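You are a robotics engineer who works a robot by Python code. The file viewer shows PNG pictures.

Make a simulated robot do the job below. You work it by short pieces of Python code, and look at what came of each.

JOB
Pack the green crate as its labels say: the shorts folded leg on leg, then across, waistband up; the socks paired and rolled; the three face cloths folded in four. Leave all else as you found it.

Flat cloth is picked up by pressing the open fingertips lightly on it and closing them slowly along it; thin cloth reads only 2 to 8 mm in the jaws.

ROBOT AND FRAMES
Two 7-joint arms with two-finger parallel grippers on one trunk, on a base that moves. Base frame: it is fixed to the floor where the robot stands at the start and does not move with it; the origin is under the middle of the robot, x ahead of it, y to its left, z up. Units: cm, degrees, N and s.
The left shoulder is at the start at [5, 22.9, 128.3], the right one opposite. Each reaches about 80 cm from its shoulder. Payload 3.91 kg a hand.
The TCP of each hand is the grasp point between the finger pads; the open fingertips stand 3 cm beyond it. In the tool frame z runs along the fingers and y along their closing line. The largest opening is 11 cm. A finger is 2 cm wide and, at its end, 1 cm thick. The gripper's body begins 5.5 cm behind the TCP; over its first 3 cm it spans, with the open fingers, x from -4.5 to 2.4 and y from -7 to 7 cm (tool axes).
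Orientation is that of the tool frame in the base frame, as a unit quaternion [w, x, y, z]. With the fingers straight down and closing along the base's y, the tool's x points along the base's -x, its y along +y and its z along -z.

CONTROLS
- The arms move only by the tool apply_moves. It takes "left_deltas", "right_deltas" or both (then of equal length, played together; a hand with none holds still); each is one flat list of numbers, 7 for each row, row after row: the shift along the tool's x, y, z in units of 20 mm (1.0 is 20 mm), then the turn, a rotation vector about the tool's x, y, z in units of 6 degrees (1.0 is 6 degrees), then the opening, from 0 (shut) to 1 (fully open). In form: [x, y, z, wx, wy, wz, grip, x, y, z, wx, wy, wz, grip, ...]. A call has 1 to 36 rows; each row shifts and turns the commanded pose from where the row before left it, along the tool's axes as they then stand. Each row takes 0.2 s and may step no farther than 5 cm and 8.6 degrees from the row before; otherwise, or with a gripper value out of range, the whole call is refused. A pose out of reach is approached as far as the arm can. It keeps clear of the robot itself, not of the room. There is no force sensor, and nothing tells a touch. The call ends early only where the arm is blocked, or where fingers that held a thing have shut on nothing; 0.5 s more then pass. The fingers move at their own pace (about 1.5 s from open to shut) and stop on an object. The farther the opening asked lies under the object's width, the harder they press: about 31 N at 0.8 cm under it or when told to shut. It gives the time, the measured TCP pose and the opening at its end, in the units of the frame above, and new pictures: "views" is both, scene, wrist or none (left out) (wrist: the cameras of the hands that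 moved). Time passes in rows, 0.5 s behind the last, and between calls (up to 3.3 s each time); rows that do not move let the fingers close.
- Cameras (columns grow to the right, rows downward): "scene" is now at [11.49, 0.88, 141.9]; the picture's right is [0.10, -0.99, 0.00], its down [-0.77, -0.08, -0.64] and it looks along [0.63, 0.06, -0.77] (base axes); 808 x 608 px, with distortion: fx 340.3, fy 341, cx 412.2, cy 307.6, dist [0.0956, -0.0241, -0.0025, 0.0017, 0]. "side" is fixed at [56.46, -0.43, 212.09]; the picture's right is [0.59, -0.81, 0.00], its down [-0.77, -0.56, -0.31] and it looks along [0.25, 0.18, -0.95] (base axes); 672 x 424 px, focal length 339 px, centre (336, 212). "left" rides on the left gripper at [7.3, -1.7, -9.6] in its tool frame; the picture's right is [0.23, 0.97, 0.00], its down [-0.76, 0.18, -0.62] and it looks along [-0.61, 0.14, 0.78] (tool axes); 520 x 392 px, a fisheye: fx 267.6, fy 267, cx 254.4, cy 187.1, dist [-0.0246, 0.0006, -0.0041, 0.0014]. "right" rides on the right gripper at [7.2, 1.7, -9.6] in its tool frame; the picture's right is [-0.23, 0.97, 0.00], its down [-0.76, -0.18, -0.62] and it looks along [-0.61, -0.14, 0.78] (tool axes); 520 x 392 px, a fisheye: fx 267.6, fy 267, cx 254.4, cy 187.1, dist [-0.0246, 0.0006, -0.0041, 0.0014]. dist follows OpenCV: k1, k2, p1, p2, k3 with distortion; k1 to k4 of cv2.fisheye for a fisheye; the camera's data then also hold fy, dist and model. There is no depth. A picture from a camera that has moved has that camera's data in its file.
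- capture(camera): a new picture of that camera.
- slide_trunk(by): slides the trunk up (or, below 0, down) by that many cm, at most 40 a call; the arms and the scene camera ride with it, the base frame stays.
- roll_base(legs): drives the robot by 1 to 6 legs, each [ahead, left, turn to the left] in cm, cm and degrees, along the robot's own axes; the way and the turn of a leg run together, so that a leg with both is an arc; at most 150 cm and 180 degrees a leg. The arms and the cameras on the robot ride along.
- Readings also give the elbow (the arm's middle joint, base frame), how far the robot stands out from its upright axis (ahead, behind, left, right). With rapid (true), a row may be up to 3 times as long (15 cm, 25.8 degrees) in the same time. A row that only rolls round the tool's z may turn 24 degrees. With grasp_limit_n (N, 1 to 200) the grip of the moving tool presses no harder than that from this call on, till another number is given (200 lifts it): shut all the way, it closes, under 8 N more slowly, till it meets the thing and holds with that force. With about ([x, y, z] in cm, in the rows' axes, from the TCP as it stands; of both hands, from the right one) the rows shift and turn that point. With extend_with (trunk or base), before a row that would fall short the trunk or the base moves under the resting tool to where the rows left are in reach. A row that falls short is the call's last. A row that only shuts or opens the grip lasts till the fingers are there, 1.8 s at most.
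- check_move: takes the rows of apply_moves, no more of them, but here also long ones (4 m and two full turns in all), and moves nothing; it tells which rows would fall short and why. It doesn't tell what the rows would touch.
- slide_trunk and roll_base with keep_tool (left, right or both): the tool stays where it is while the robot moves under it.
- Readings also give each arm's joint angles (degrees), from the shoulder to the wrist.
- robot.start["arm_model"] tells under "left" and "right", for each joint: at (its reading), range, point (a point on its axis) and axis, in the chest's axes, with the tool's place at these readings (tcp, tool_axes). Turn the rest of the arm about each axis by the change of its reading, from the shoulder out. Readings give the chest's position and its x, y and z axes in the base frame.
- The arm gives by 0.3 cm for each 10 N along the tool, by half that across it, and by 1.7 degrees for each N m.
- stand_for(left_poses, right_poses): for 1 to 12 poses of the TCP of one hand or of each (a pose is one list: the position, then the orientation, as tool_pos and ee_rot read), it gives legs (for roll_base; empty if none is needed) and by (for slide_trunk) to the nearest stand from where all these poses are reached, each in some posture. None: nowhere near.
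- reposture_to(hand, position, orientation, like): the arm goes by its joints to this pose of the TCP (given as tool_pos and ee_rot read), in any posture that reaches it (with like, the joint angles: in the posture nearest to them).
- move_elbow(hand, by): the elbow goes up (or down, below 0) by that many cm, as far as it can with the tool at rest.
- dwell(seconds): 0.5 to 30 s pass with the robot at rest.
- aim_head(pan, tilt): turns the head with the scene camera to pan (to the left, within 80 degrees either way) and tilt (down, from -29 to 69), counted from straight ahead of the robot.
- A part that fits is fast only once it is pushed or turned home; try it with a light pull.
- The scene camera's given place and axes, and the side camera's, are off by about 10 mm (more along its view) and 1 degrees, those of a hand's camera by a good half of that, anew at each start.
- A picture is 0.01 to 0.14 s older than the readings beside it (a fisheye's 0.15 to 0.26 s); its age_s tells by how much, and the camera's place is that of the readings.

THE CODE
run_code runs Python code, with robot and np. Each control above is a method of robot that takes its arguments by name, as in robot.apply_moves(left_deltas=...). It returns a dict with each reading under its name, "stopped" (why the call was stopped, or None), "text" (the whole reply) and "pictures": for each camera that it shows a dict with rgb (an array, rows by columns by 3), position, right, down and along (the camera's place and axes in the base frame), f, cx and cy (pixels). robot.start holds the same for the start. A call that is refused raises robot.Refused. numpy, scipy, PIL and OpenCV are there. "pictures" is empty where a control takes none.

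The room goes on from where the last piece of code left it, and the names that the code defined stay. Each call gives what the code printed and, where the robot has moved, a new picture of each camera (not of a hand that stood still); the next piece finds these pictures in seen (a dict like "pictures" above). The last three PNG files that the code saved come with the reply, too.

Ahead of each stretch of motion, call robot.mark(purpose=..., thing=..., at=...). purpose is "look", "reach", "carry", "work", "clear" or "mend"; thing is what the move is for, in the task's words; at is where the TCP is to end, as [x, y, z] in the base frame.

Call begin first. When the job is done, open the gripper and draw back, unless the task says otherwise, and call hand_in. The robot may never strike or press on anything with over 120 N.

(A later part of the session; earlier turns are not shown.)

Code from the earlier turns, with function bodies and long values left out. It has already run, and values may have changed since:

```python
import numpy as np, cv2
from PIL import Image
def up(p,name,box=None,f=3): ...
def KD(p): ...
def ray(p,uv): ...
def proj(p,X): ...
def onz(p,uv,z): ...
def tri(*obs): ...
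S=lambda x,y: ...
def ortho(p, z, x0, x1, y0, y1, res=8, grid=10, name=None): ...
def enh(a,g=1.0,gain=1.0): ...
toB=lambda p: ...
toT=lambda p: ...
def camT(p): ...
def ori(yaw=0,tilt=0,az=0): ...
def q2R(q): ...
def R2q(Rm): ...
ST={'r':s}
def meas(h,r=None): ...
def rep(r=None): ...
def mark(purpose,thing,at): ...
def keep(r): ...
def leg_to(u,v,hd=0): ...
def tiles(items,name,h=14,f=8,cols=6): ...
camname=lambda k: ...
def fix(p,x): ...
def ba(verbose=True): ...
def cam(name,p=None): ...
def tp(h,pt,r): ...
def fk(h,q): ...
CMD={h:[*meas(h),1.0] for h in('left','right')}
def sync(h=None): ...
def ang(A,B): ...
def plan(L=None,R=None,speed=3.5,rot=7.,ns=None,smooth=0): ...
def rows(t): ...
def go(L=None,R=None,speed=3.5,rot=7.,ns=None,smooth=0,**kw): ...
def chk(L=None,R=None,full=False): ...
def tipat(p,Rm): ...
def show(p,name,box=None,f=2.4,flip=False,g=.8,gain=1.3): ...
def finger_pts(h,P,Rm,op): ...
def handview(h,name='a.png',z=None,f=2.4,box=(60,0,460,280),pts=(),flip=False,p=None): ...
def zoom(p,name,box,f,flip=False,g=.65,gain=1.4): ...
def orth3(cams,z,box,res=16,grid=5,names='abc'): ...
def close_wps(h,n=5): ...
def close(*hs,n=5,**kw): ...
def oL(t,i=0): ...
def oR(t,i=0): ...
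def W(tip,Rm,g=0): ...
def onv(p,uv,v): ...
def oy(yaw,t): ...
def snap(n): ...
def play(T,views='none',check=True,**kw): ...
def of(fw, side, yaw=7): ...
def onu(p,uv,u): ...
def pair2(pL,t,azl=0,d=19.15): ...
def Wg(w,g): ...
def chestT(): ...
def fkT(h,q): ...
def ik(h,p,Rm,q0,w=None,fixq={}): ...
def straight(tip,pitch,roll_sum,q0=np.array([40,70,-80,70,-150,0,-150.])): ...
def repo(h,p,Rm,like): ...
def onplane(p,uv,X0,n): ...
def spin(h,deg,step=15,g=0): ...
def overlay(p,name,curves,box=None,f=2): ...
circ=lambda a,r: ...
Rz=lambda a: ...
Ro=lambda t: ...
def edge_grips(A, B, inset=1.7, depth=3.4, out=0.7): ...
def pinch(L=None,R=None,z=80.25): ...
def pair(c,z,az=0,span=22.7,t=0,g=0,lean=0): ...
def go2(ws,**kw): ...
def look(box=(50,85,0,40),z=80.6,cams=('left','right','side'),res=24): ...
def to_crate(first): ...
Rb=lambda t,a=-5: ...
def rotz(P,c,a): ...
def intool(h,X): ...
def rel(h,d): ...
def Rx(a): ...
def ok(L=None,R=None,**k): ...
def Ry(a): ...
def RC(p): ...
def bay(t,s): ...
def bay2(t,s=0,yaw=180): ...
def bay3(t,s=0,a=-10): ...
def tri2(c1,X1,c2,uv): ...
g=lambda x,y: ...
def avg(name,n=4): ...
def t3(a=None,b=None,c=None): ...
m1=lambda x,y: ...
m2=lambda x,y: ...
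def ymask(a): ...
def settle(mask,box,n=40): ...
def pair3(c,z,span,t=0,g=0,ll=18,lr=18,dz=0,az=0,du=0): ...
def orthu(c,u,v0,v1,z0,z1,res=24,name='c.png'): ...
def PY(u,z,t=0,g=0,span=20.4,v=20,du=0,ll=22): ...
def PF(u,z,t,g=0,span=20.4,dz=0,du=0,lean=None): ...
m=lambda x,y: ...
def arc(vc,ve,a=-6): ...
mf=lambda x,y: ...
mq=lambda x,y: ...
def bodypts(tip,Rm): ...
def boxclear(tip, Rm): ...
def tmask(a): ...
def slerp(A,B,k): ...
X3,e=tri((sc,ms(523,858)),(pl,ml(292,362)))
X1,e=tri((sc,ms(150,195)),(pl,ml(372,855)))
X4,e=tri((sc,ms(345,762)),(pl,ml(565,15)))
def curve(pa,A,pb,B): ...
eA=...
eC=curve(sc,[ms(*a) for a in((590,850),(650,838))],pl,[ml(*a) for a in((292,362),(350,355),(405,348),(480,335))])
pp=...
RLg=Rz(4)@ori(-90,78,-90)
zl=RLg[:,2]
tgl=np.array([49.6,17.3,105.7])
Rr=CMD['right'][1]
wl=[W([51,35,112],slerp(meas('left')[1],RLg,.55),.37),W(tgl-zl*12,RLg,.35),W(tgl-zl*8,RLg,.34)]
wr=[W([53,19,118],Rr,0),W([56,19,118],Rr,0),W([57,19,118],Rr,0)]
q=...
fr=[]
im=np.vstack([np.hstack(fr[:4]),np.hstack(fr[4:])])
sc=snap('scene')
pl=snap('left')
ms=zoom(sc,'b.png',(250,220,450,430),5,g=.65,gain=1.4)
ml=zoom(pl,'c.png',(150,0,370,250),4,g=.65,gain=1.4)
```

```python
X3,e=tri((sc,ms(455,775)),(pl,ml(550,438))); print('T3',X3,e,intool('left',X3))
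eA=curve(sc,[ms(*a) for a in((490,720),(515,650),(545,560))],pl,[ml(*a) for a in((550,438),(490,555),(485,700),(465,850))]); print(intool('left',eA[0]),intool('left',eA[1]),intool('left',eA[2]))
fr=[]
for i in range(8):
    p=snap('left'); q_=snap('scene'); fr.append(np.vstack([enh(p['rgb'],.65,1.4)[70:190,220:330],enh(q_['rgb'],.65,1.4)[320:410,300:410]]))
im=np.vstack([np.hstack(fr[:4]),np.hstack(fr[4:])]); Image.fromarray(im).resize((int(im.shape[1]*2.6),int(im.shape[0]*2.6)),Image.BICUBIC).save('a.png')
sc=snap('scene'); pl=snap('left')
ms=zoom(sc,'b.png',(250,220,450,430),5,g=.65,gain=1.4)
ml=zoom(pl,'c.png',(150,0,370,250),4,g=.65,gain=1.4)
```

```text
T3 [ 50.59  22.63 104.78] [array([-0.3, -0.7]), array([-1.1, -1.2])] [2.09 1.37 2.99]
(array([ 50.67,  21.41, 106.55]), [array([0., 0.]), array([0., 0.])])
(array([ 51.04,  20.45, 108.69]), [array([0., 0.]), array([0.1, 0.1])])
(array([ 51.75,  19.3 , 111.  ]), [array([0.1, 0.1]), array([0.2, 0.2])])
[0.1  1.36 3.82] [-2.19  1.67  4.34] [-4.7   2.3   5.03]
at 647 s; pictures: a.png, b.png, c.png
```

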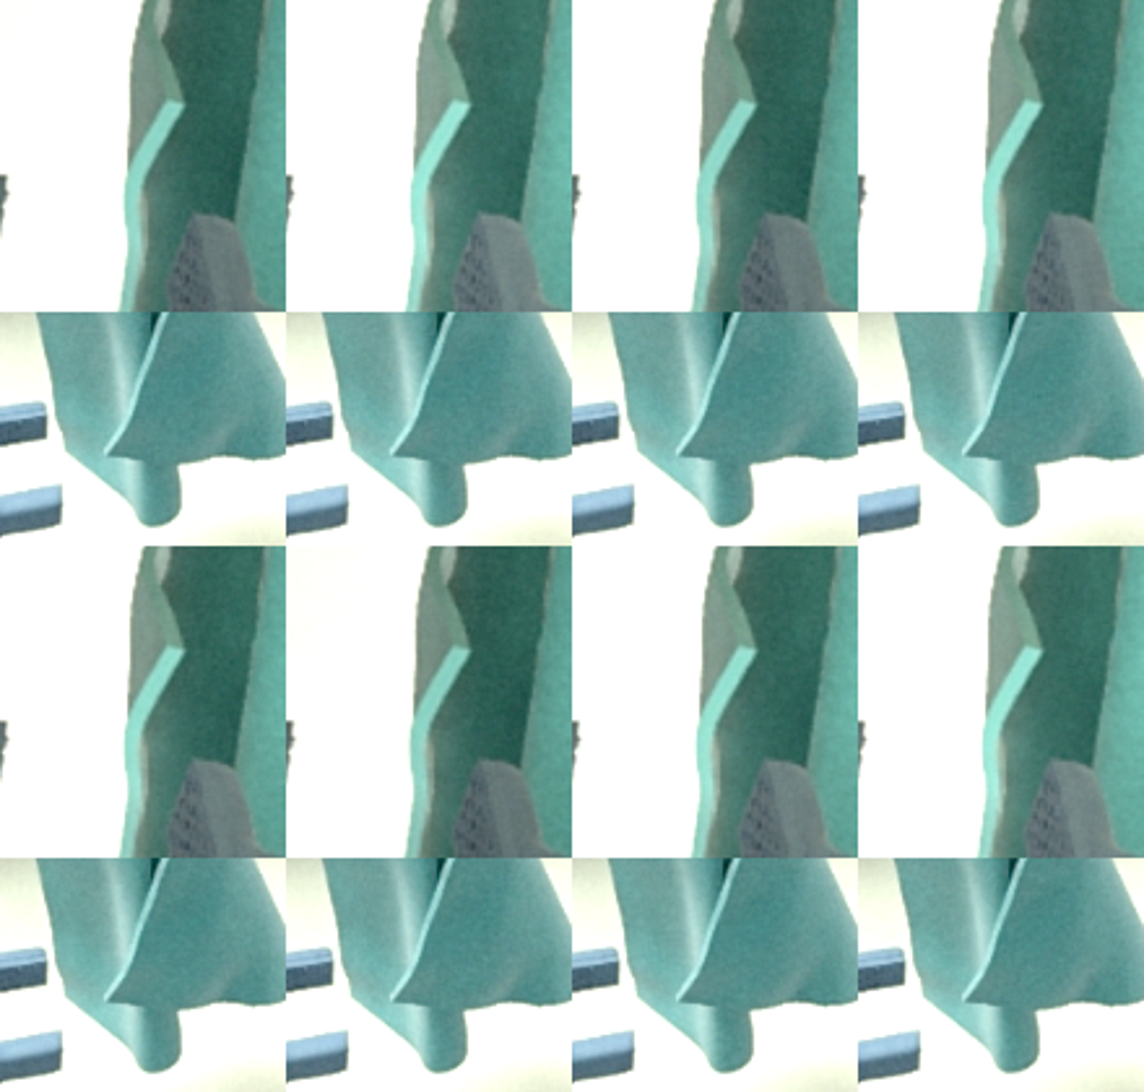

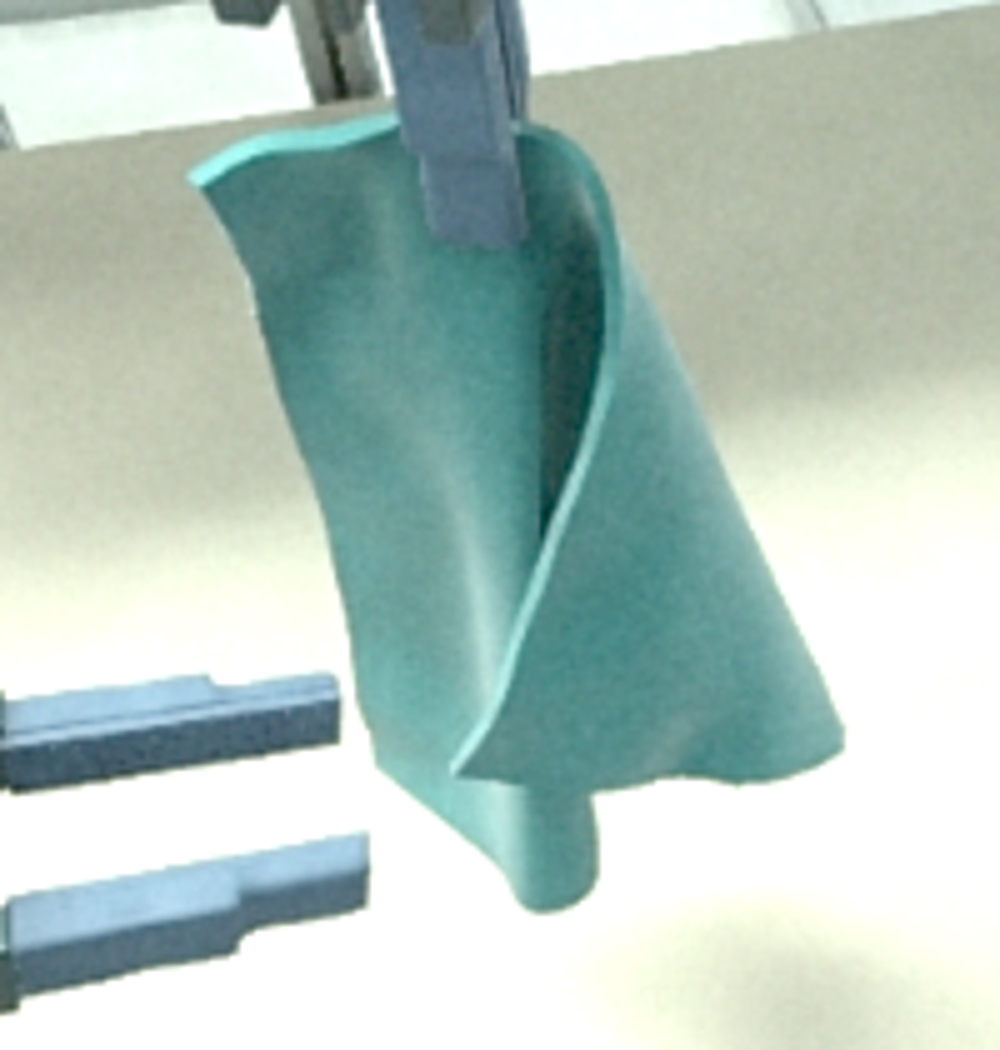

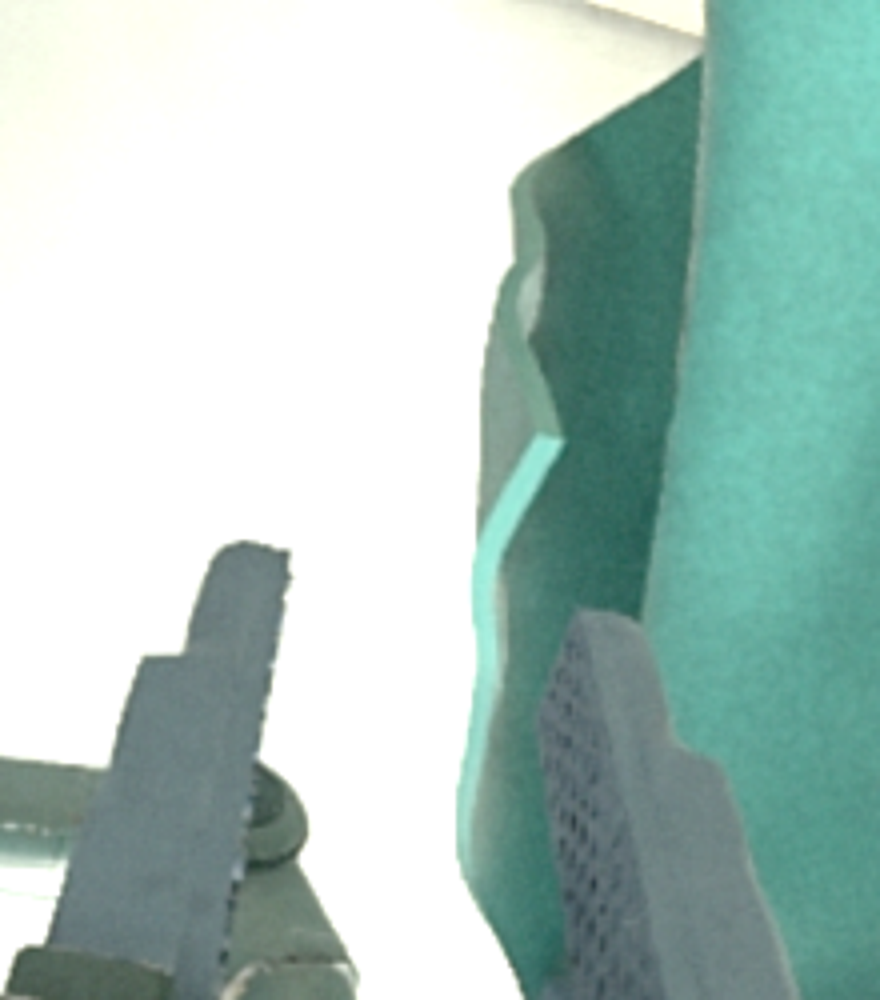

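```python
Pl,Rl=meas('left'); t0=Pl+3*Rl[:,2]
wl=[W(t0+RLg@[.2,.8,1.8],RLg,.35),W(t0+RLg@[.4,.9,6.7],RLg,.34),W(t0+RLg@[.4,1.15,6.8],RLg,0)]
mark('reach','teal face cloth, second corner',wl[-1][0])
r=go(L=wl,ns=[2,4,5]); rep()
sc=snap('scene'); pl=snap('left')
ms=zoom(sc,'b.png',(250,220,450,430),5,g=.65,gain=1.4)
ml=zoom(pl,'c.png',(150,0,370,250),4,g=.65,gain=1.4)
```

```text
left tcp [ 50.44  21.45 106.32] tip [ 50.64  18.52 105.69] z [ 0.07 -0.98 -0.21] y [1.   0.07 0.  ] open 0.32 elb [ 37.  67. 116.] q [ 56.  46. -86. 114. 136. -16. -79.]
right tcp [ 56.93  18.92 121.05] tip [ 56.97  18.92 118.05] z [ 0.01  0.   -1.  ] y [ 0.93 -0.37  0.01] open 0.29 elb [ 48.  -9. 132.] q [  97.   21.  -78.   95.   98. -104. -172.]
t 650.2 chest [ 13.3  23.2 128.3] head 0.4 out [50.0, 30.0, 50.0, 38.0]
at 650 s; pictures: scene, left, side, b.png, c.png
```

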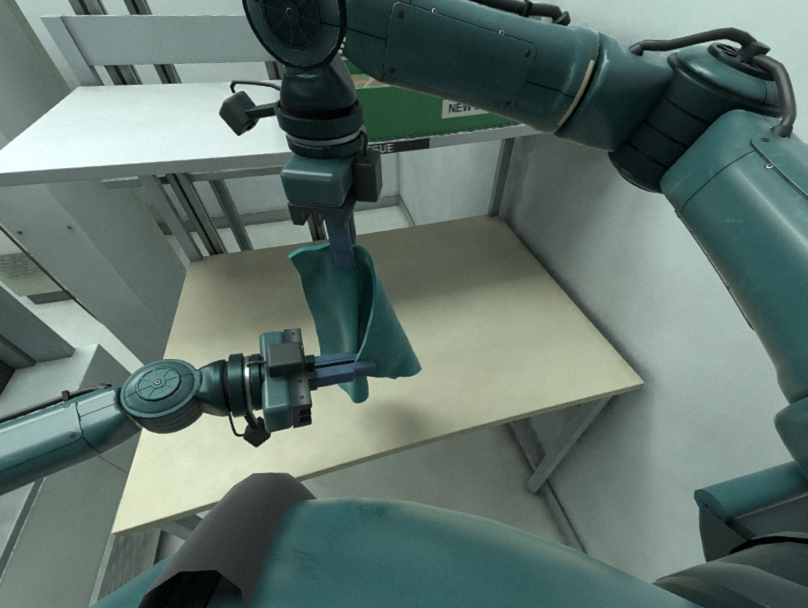

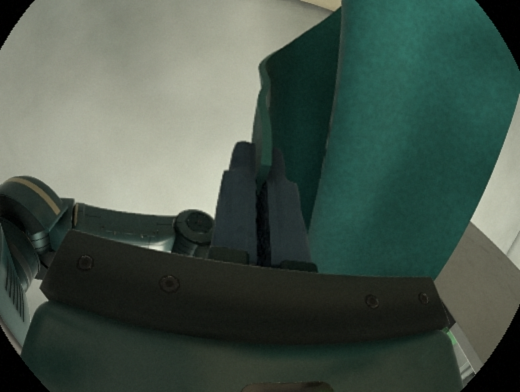

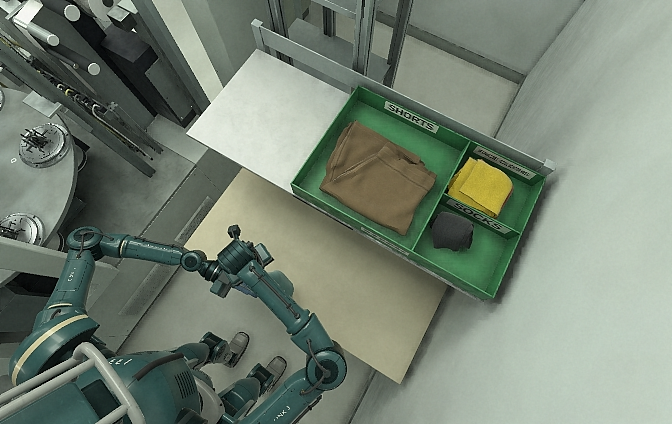

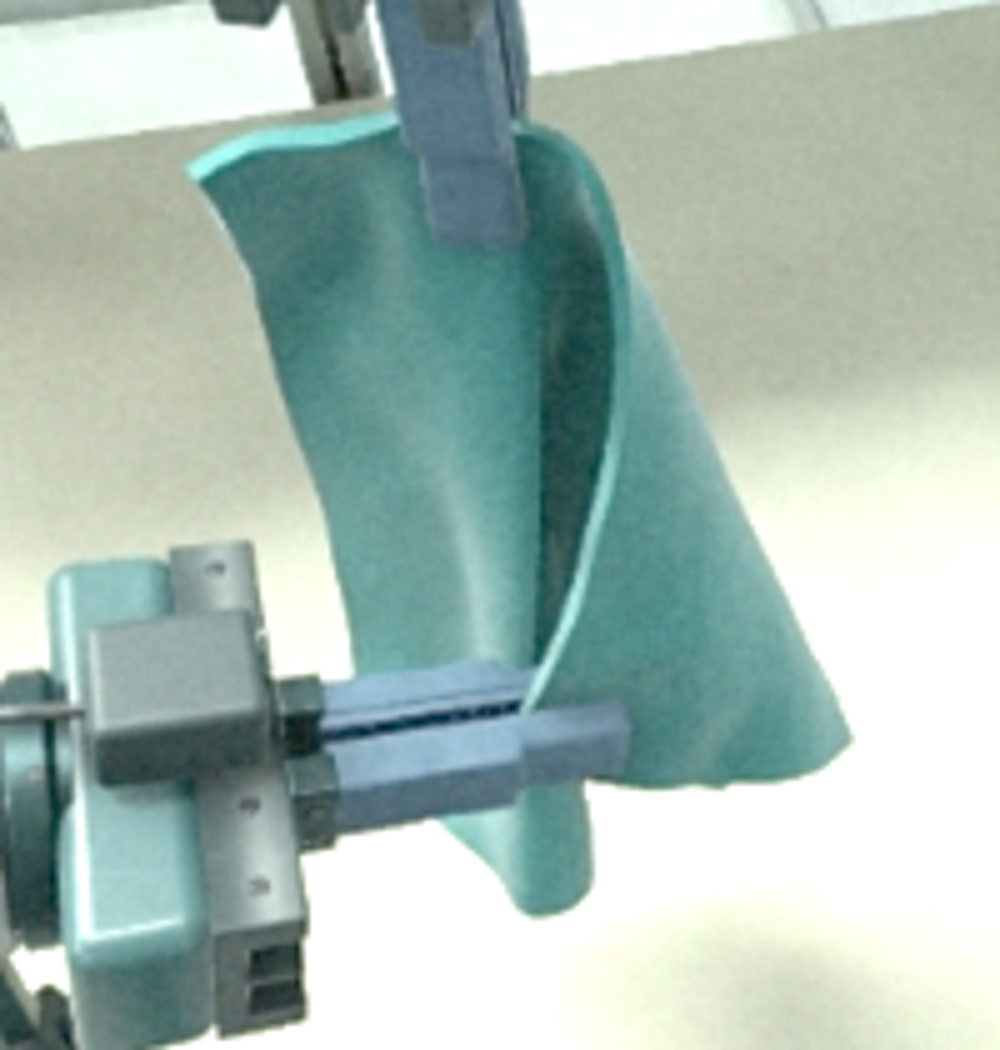

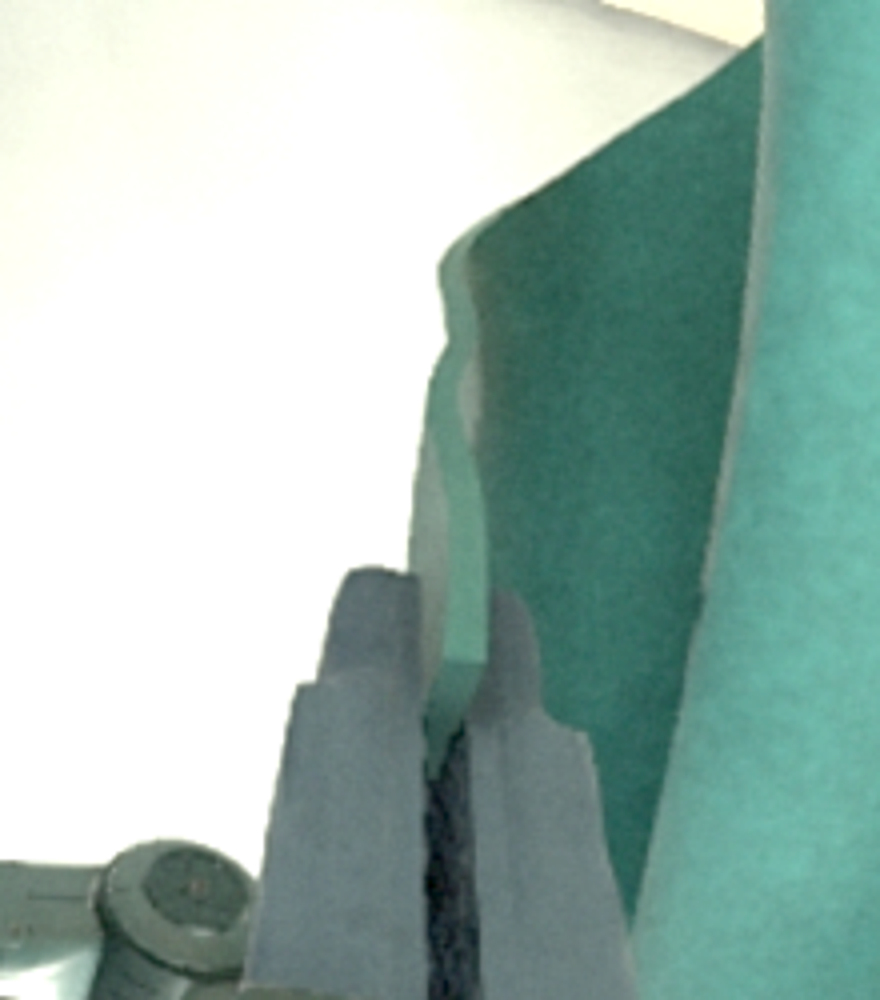

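```python
PL,PR=pair3((54,21.6),108.3,16,ll=21,lr=4)
wl=[W([51,22,106.5],slerp(RLg,PL[1],.3),0),W([52.5,26.5,107.6],slerp(RLg,PL[1],.65),0),PL]
wr=[W([56,17,116],ori(195,0,0),0),W([55,15,112.5],ori(142,2,120),0),PR]
print(ok(L=wl,R=wr,smooth=1))
mark('work','teal face cloth, spread out',PL[0])
r=go(L=wl,R=wr,smooth=1,rot=7.5); rep()
for i in range(12): snap('scene')
sc=snap('scene')
ms=zoom(sc,'b.png',(190,230,490,480),4,g=.65,gain=1.4)
orthu(sc,54,0,40,78,118)
```

```text
(True, 'every row is in reach')
left tcp [ 53.97  30.63 111.15] tip [ 53.97  29.56 108.35] z [-0.   -0.36 -0.93] y [ 1.  0. -0.] open 0.32 elb [ 42.  62. 142.] q [ 122.   33. -127.  114.  120.  -45.  -30.]
right tcp [ 54.05  13.33 111.31] tip [ 54.05  13.54 108.32] z [-0.    0.07 -1.  ] y [-1.  0.  0.] open 0.29 elb [ 44. -16. 129.] q [ 90.  37. -87. 112.  92. -89. -14.]
t 655.8 chest [ 13.3  23.2 128.3] head 0.4 out [47.0, 30.0, 45.0, 46.0]
at 657 s; pictures: scene, right, left, side, b.png, c.png
```

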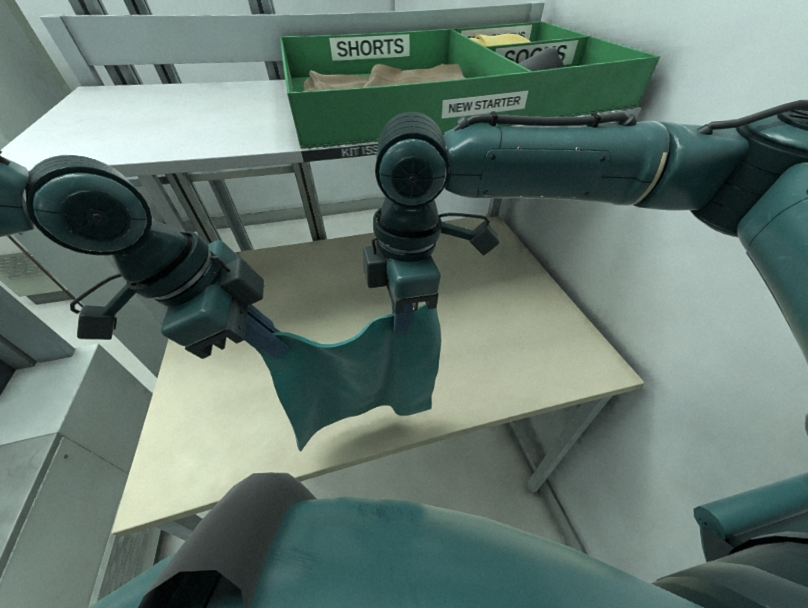

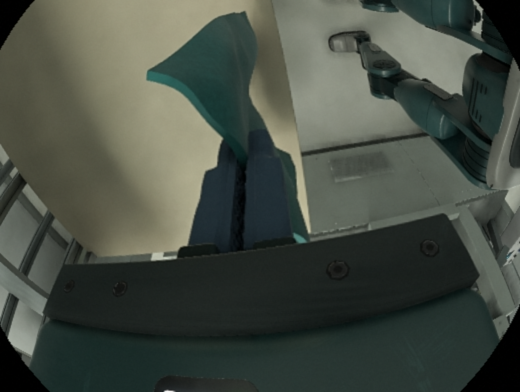

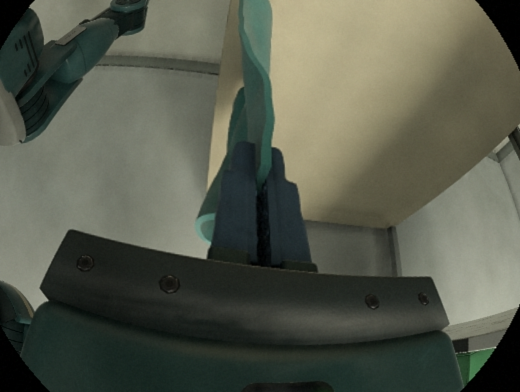

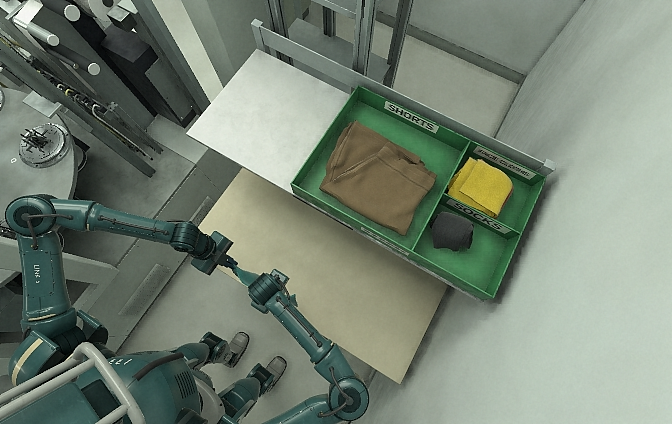

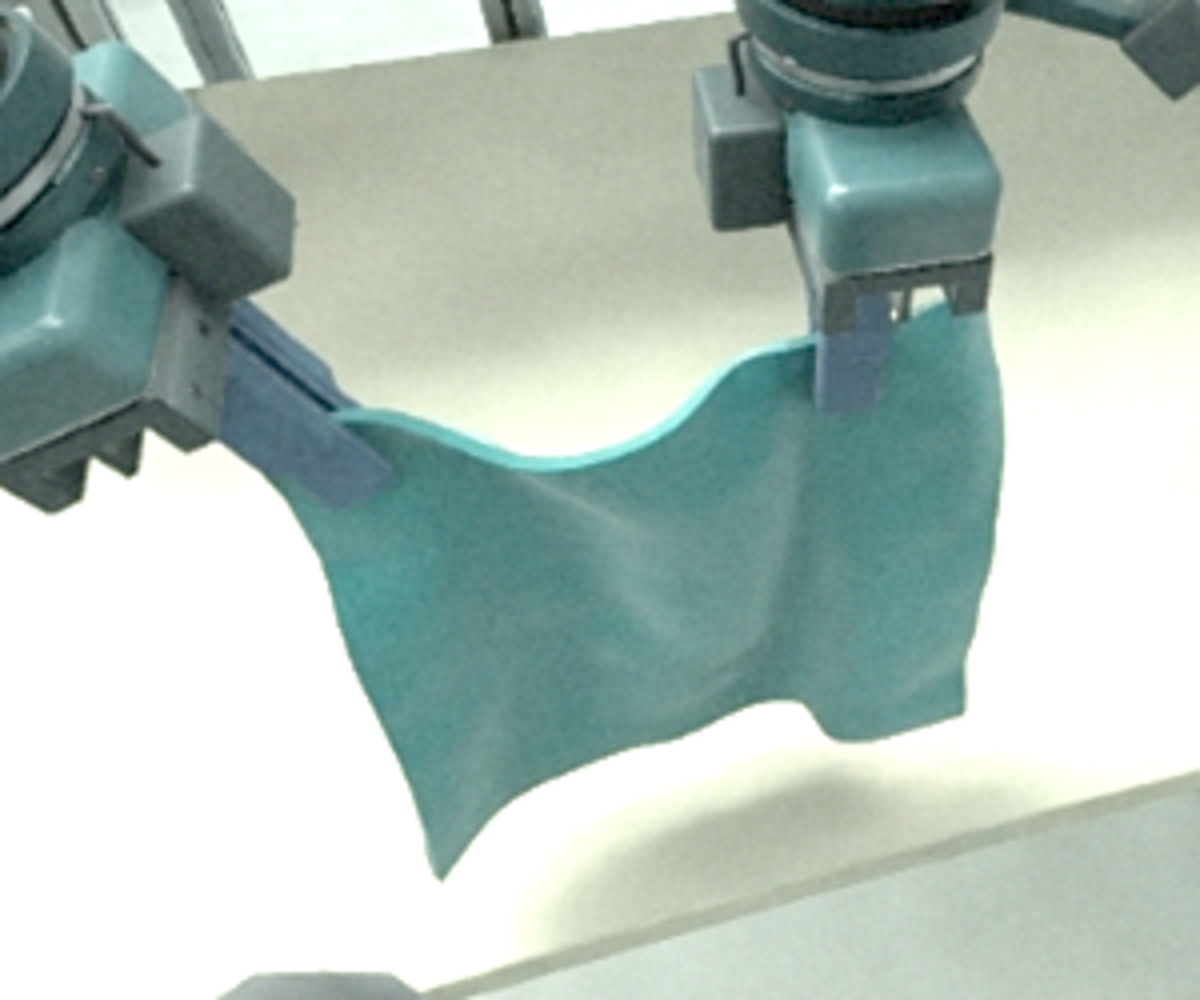

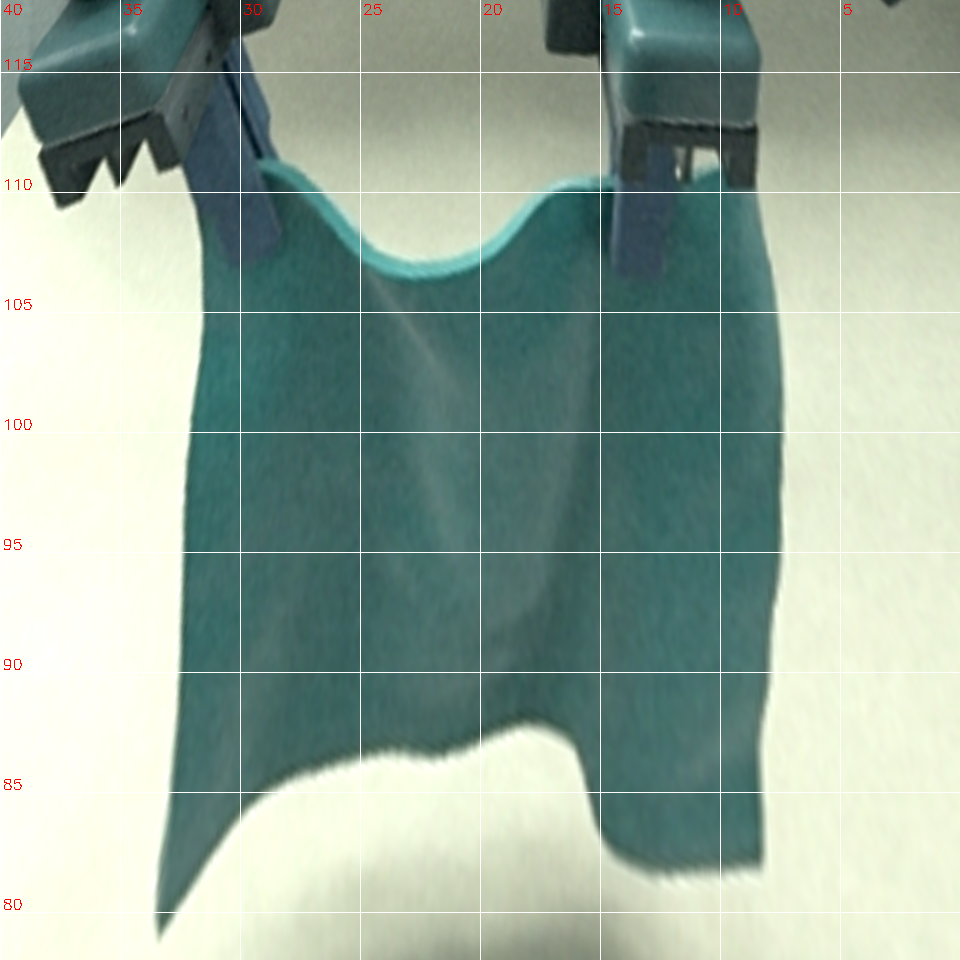

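```python
SP=17.1
def pt(u,z,t=0,g=0,sp=None): return pair3((u,21.5),z,sp or SP,t=t,g=g,ll=21,lr=3,dz=.3)
w=pt(54.5,106.8)
r=go2([w],ns=[4]); rep()
for i in range(14): snap('scene')
sc=snap('scene'); pl=snap('left'); ph=snap('right')
ms=zoom(sc,'b.png',(190,230,490,480),4,g=.65,gain=1.4)
orthu(sc,54.5,0,40,78,118)
```

```text
left tcp [ 54.5   31.13 109.24] tip [ 54.5   30.06 106.44] z [ 0.   -0.36 -0.93] y [1. 0. 0.] open 0.32 elb [ 42.  62. 139.] q [ 117.   34. -126.  112.  116.  -45.  -29.]
right tcp [ 54.57  12.76 109.81] tip [ 54.56  12.92 106.81] z [-0.    0.05 -1.  ] y [-1.  0.  0.] open 0.29 elb [ 44. -17. 128.] q [ 90.  37. -89. 111.  91. -88. -16.]
t 660.0 chest [ 13.3  23.2 128.4] head 0.4 out [47.0, 30.0, 46.0, 46.0]
at 661 s; pictures: scene, right, left, side, b.png, c.png
```

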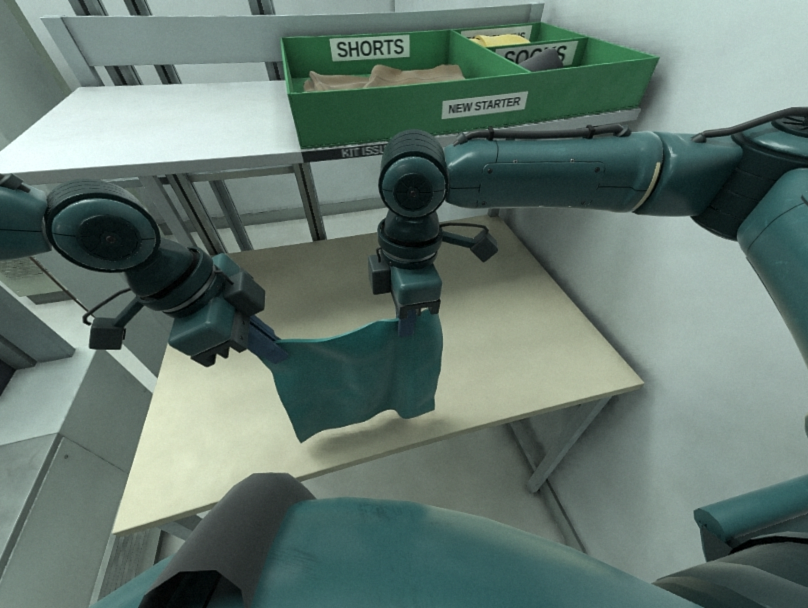

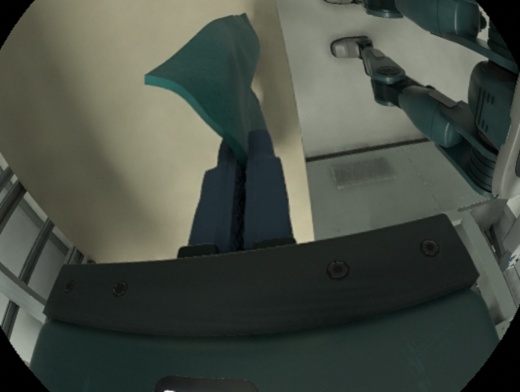

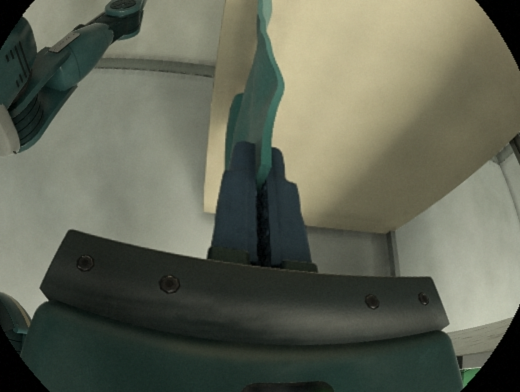

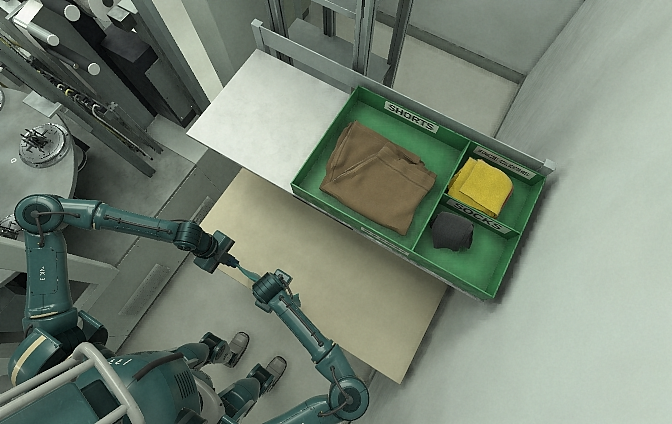

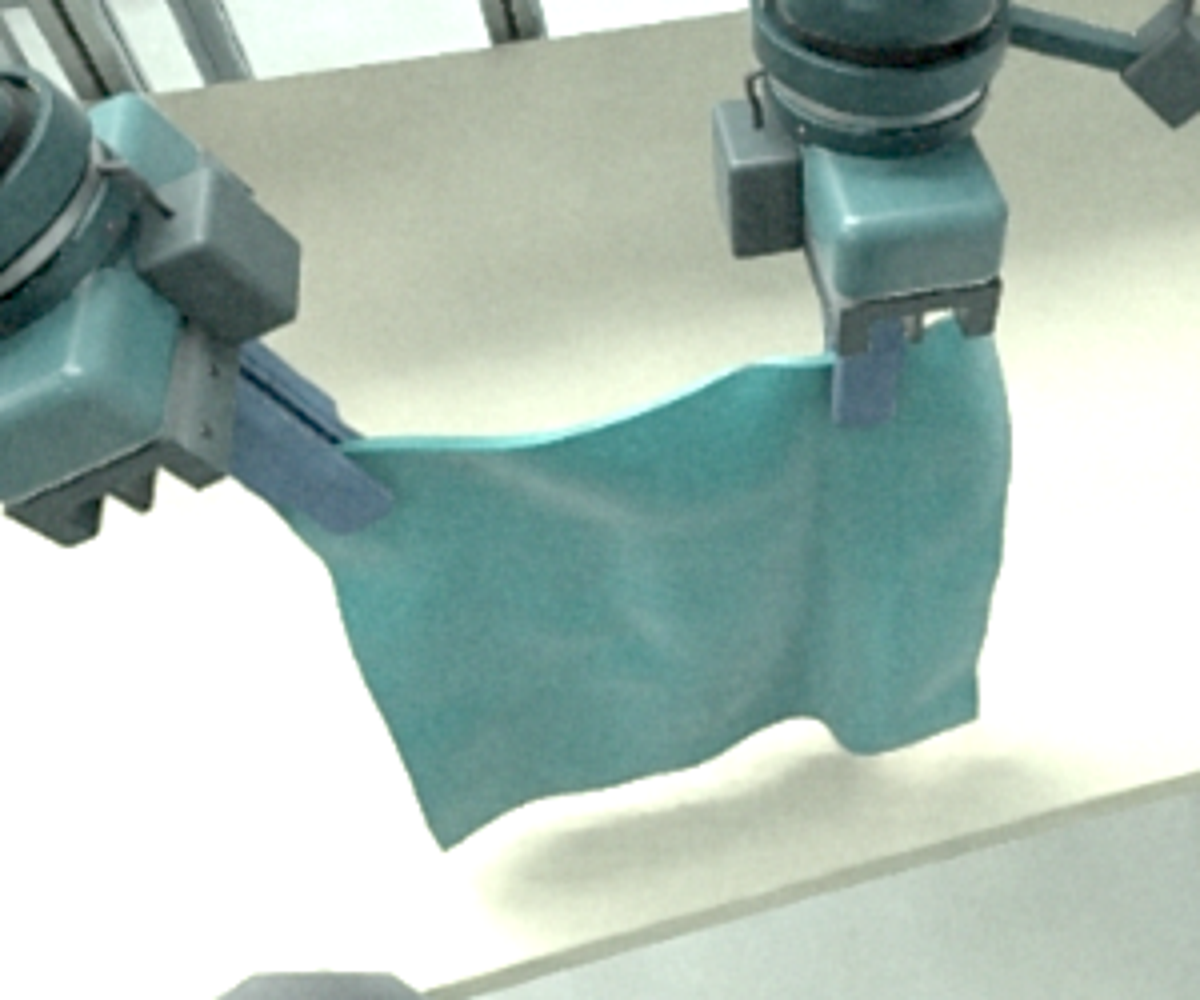

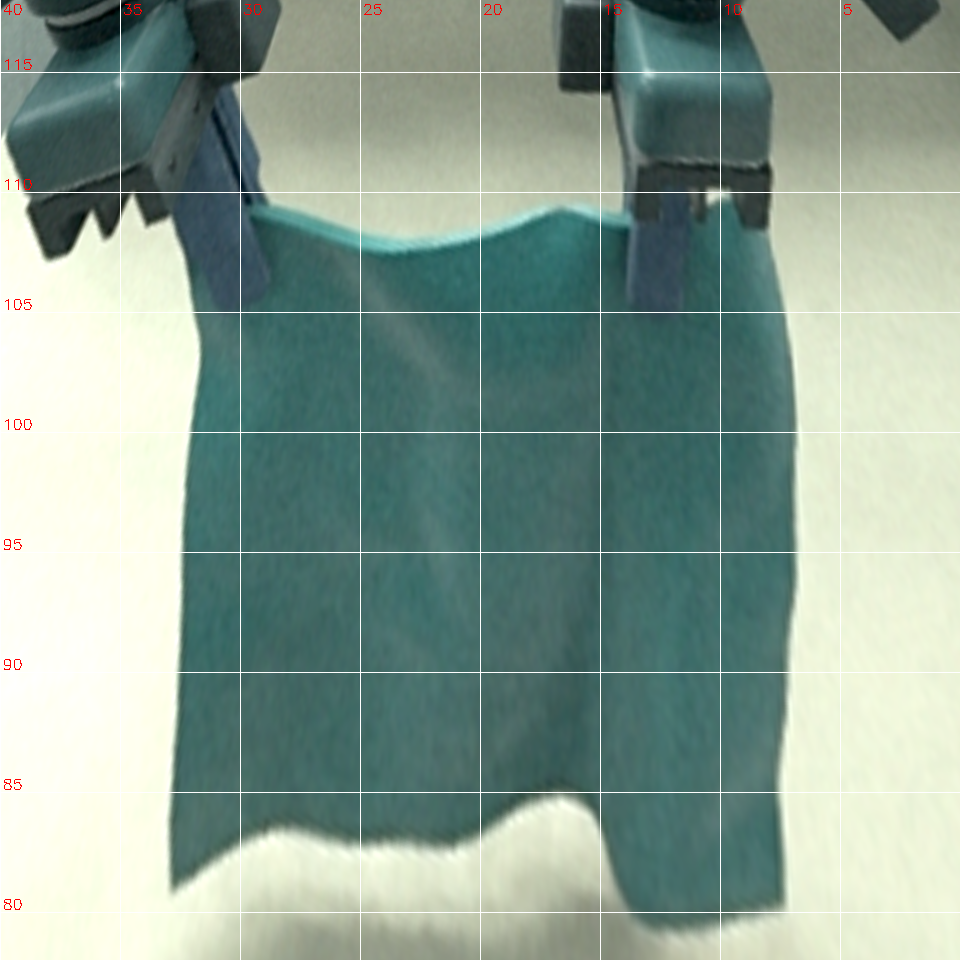

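```python
SP=17.4
def pt(u,z,t=0,g=0,sp=None): return pair3((u,21.45),z,sp or SP,t=t,g=g,ll=21,lr=-1,dz=.2)
ws=[pt(56.3,104.6),pt(60.5,100),pt(66.8,92.4)]
print(ok(L=[w[0] for w in ws],R=[w[1] for w in ws]))
mark('work','teal face cloth, first fold',ws[-1][0][0])
r=go2(ws,speed=1.7,smooth=1); rep()
sc=avg('scene',3); sd=avg('side',3)
orth3([sc,sd],80.5,(46,76,0,40),res=24)
```

```text
(True, 'every row is in reach')
left tcp [66.72 31.12 95.05] tip [66.74 30.04 92.25] z [ 0.   -0.36 -0.93] y [ 1. -0.  0.] open 0.32 elb [ 48.  56. 127.] q [  90.   21. -122.   72.  120.  -46.  -54.]
right tcp [66.79 12.72 95.4 ] tip [66.79 12.68 92.4 ] z [-0.   -0.01 -1.  ] y [-1.  0.  0.] open 0.29 elb [ 47.  -9. 122.] q [ 77.  21. -96.  71.  81. -77. -38.]
t 663.8 chest [ 13.3  23.3 128.5] head 0.4 out [59.0, 30.0, 40.0, 39.0]
at 664 s; pictures: scene, right, left, side, a.png, b.png
```

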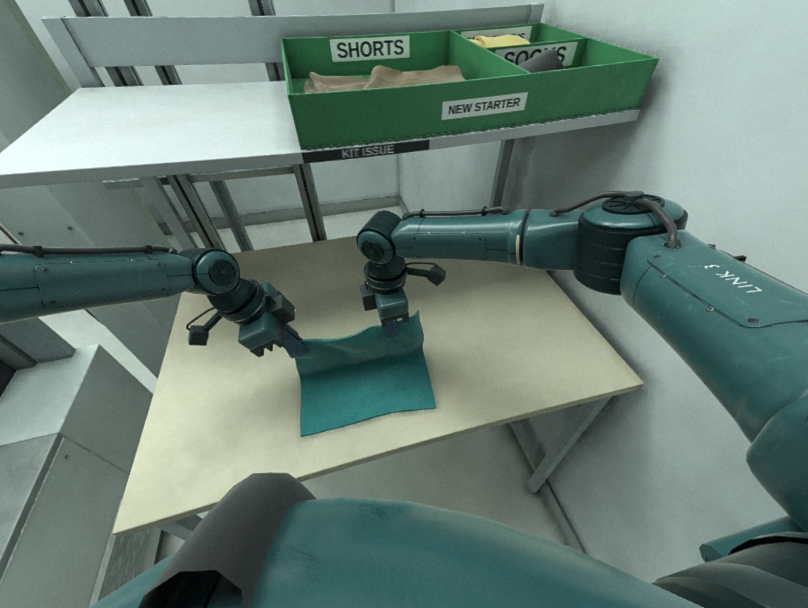

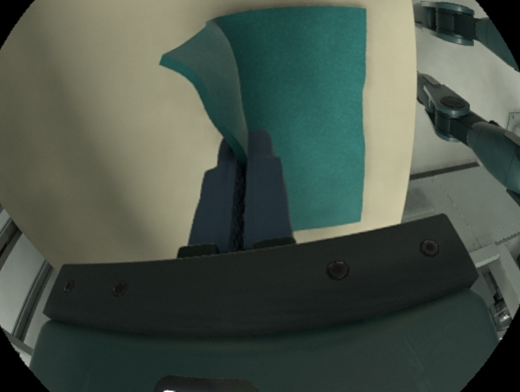

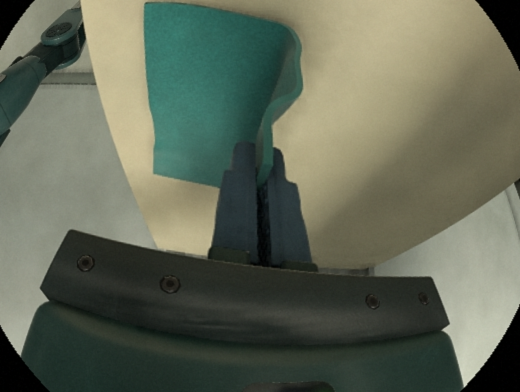

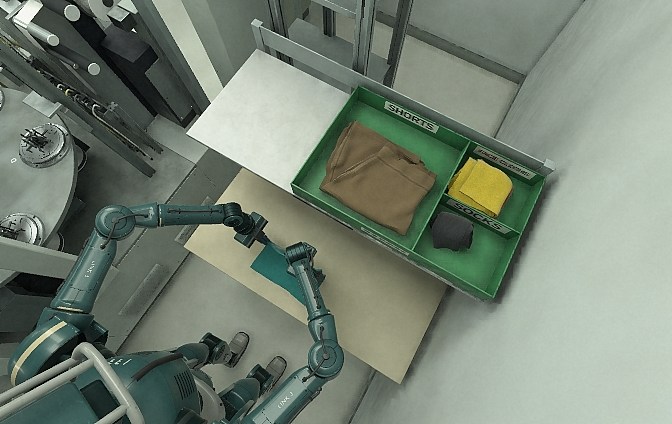

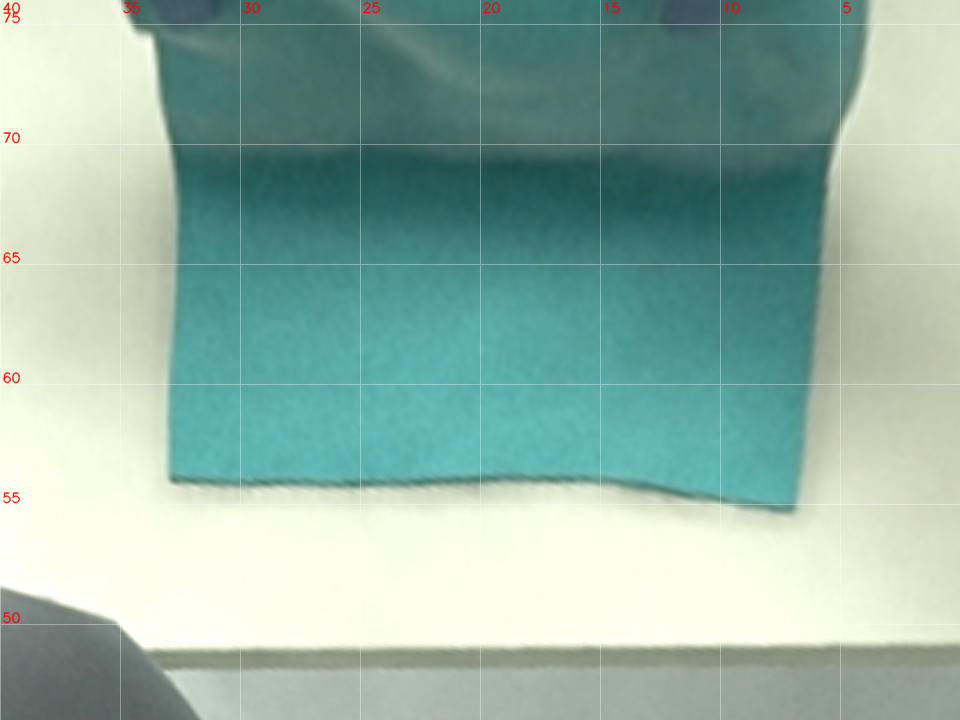

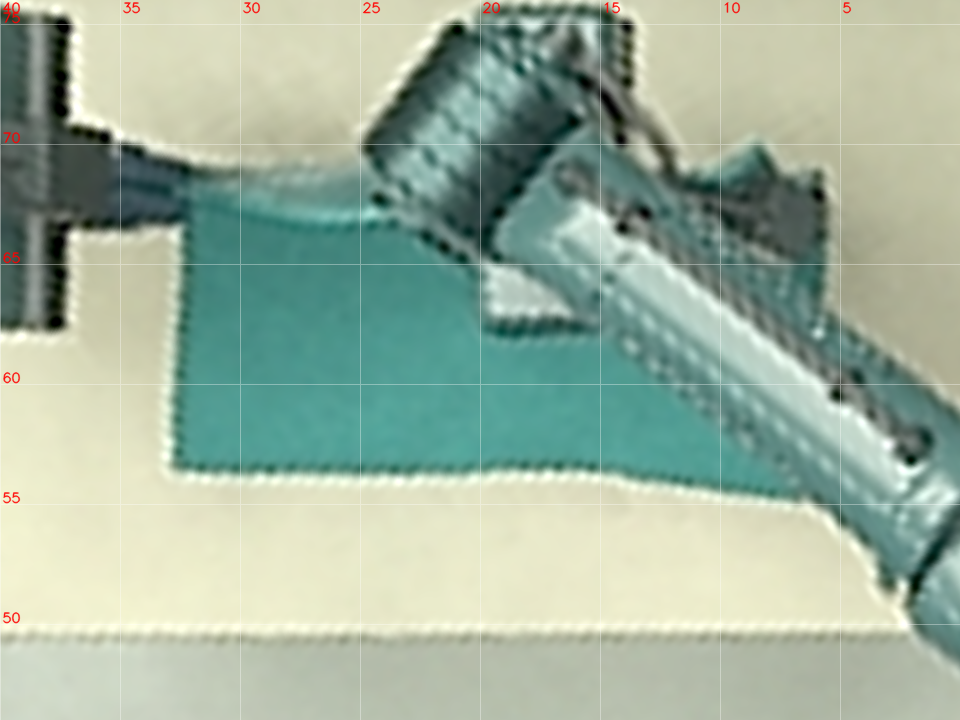

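```python
def pt(u,z,t=0,g=0,sp=None,du=0): return pair3((u,21.6),z,sp or SP,t=t,g=g,ll=21,lr=0,dz=.1,du=du)
ws=[pt(65.2,90.7,10,du=.2),pt(61.2,86.8,21,du=.4),pt(58.9,82.35,30,du=.5)]
print(ok(L=[w[0] for w in ws],R=[w[1] for w in ws]))
mark('work','teal face cloth, first fold',ws[-1][0][0])
r=go2(ws,speed=1.7,smooth=1); rep()
sc=avg('scene',3); sd=avg('side',3)
orth3([sc,sd],81,(46,76,0,40),res=24)
pl=avg('left',2); ph=avg('right',2)
Image.fromarray(np.hstack([enh(pl['rgb'],.65,1.4)[:260,100:400],enh(ph['rgb'],.65,1.4)[:260,100:400]])).resize((1500,650),Image.BICUBIC).save('c.png')
```

```text
(True, 'every row is in reach')
left tcp [58.01 31.28 84.72] tip [59.41 30.2  82.29] z [ 0.47 -0.36 -0.81] y [ 0.87 -0.    0.5 ] open 0.32 elb [ 42.  62. 117.] q [  66.   34. -115.   99.   20.  -36.   10.]
right tcp [57.35 12.92 84.9 ] tip [58.84 12.93 82.29] z [ 0.49  0.   -0.87] y [-0.87 -0.   -0.49] open 0.29 elb [ 43. -13. 115.] q [  63.   30. -109.  101.   25.  -65.    7.]
t 666.5 chest [ 13.3  23.2 128.3] head 0.4 out [48.0, 30.0, 46.0, 43.0]
at 666 s; pictures: scene, right, left, side, a.png, b.png, c.png
```

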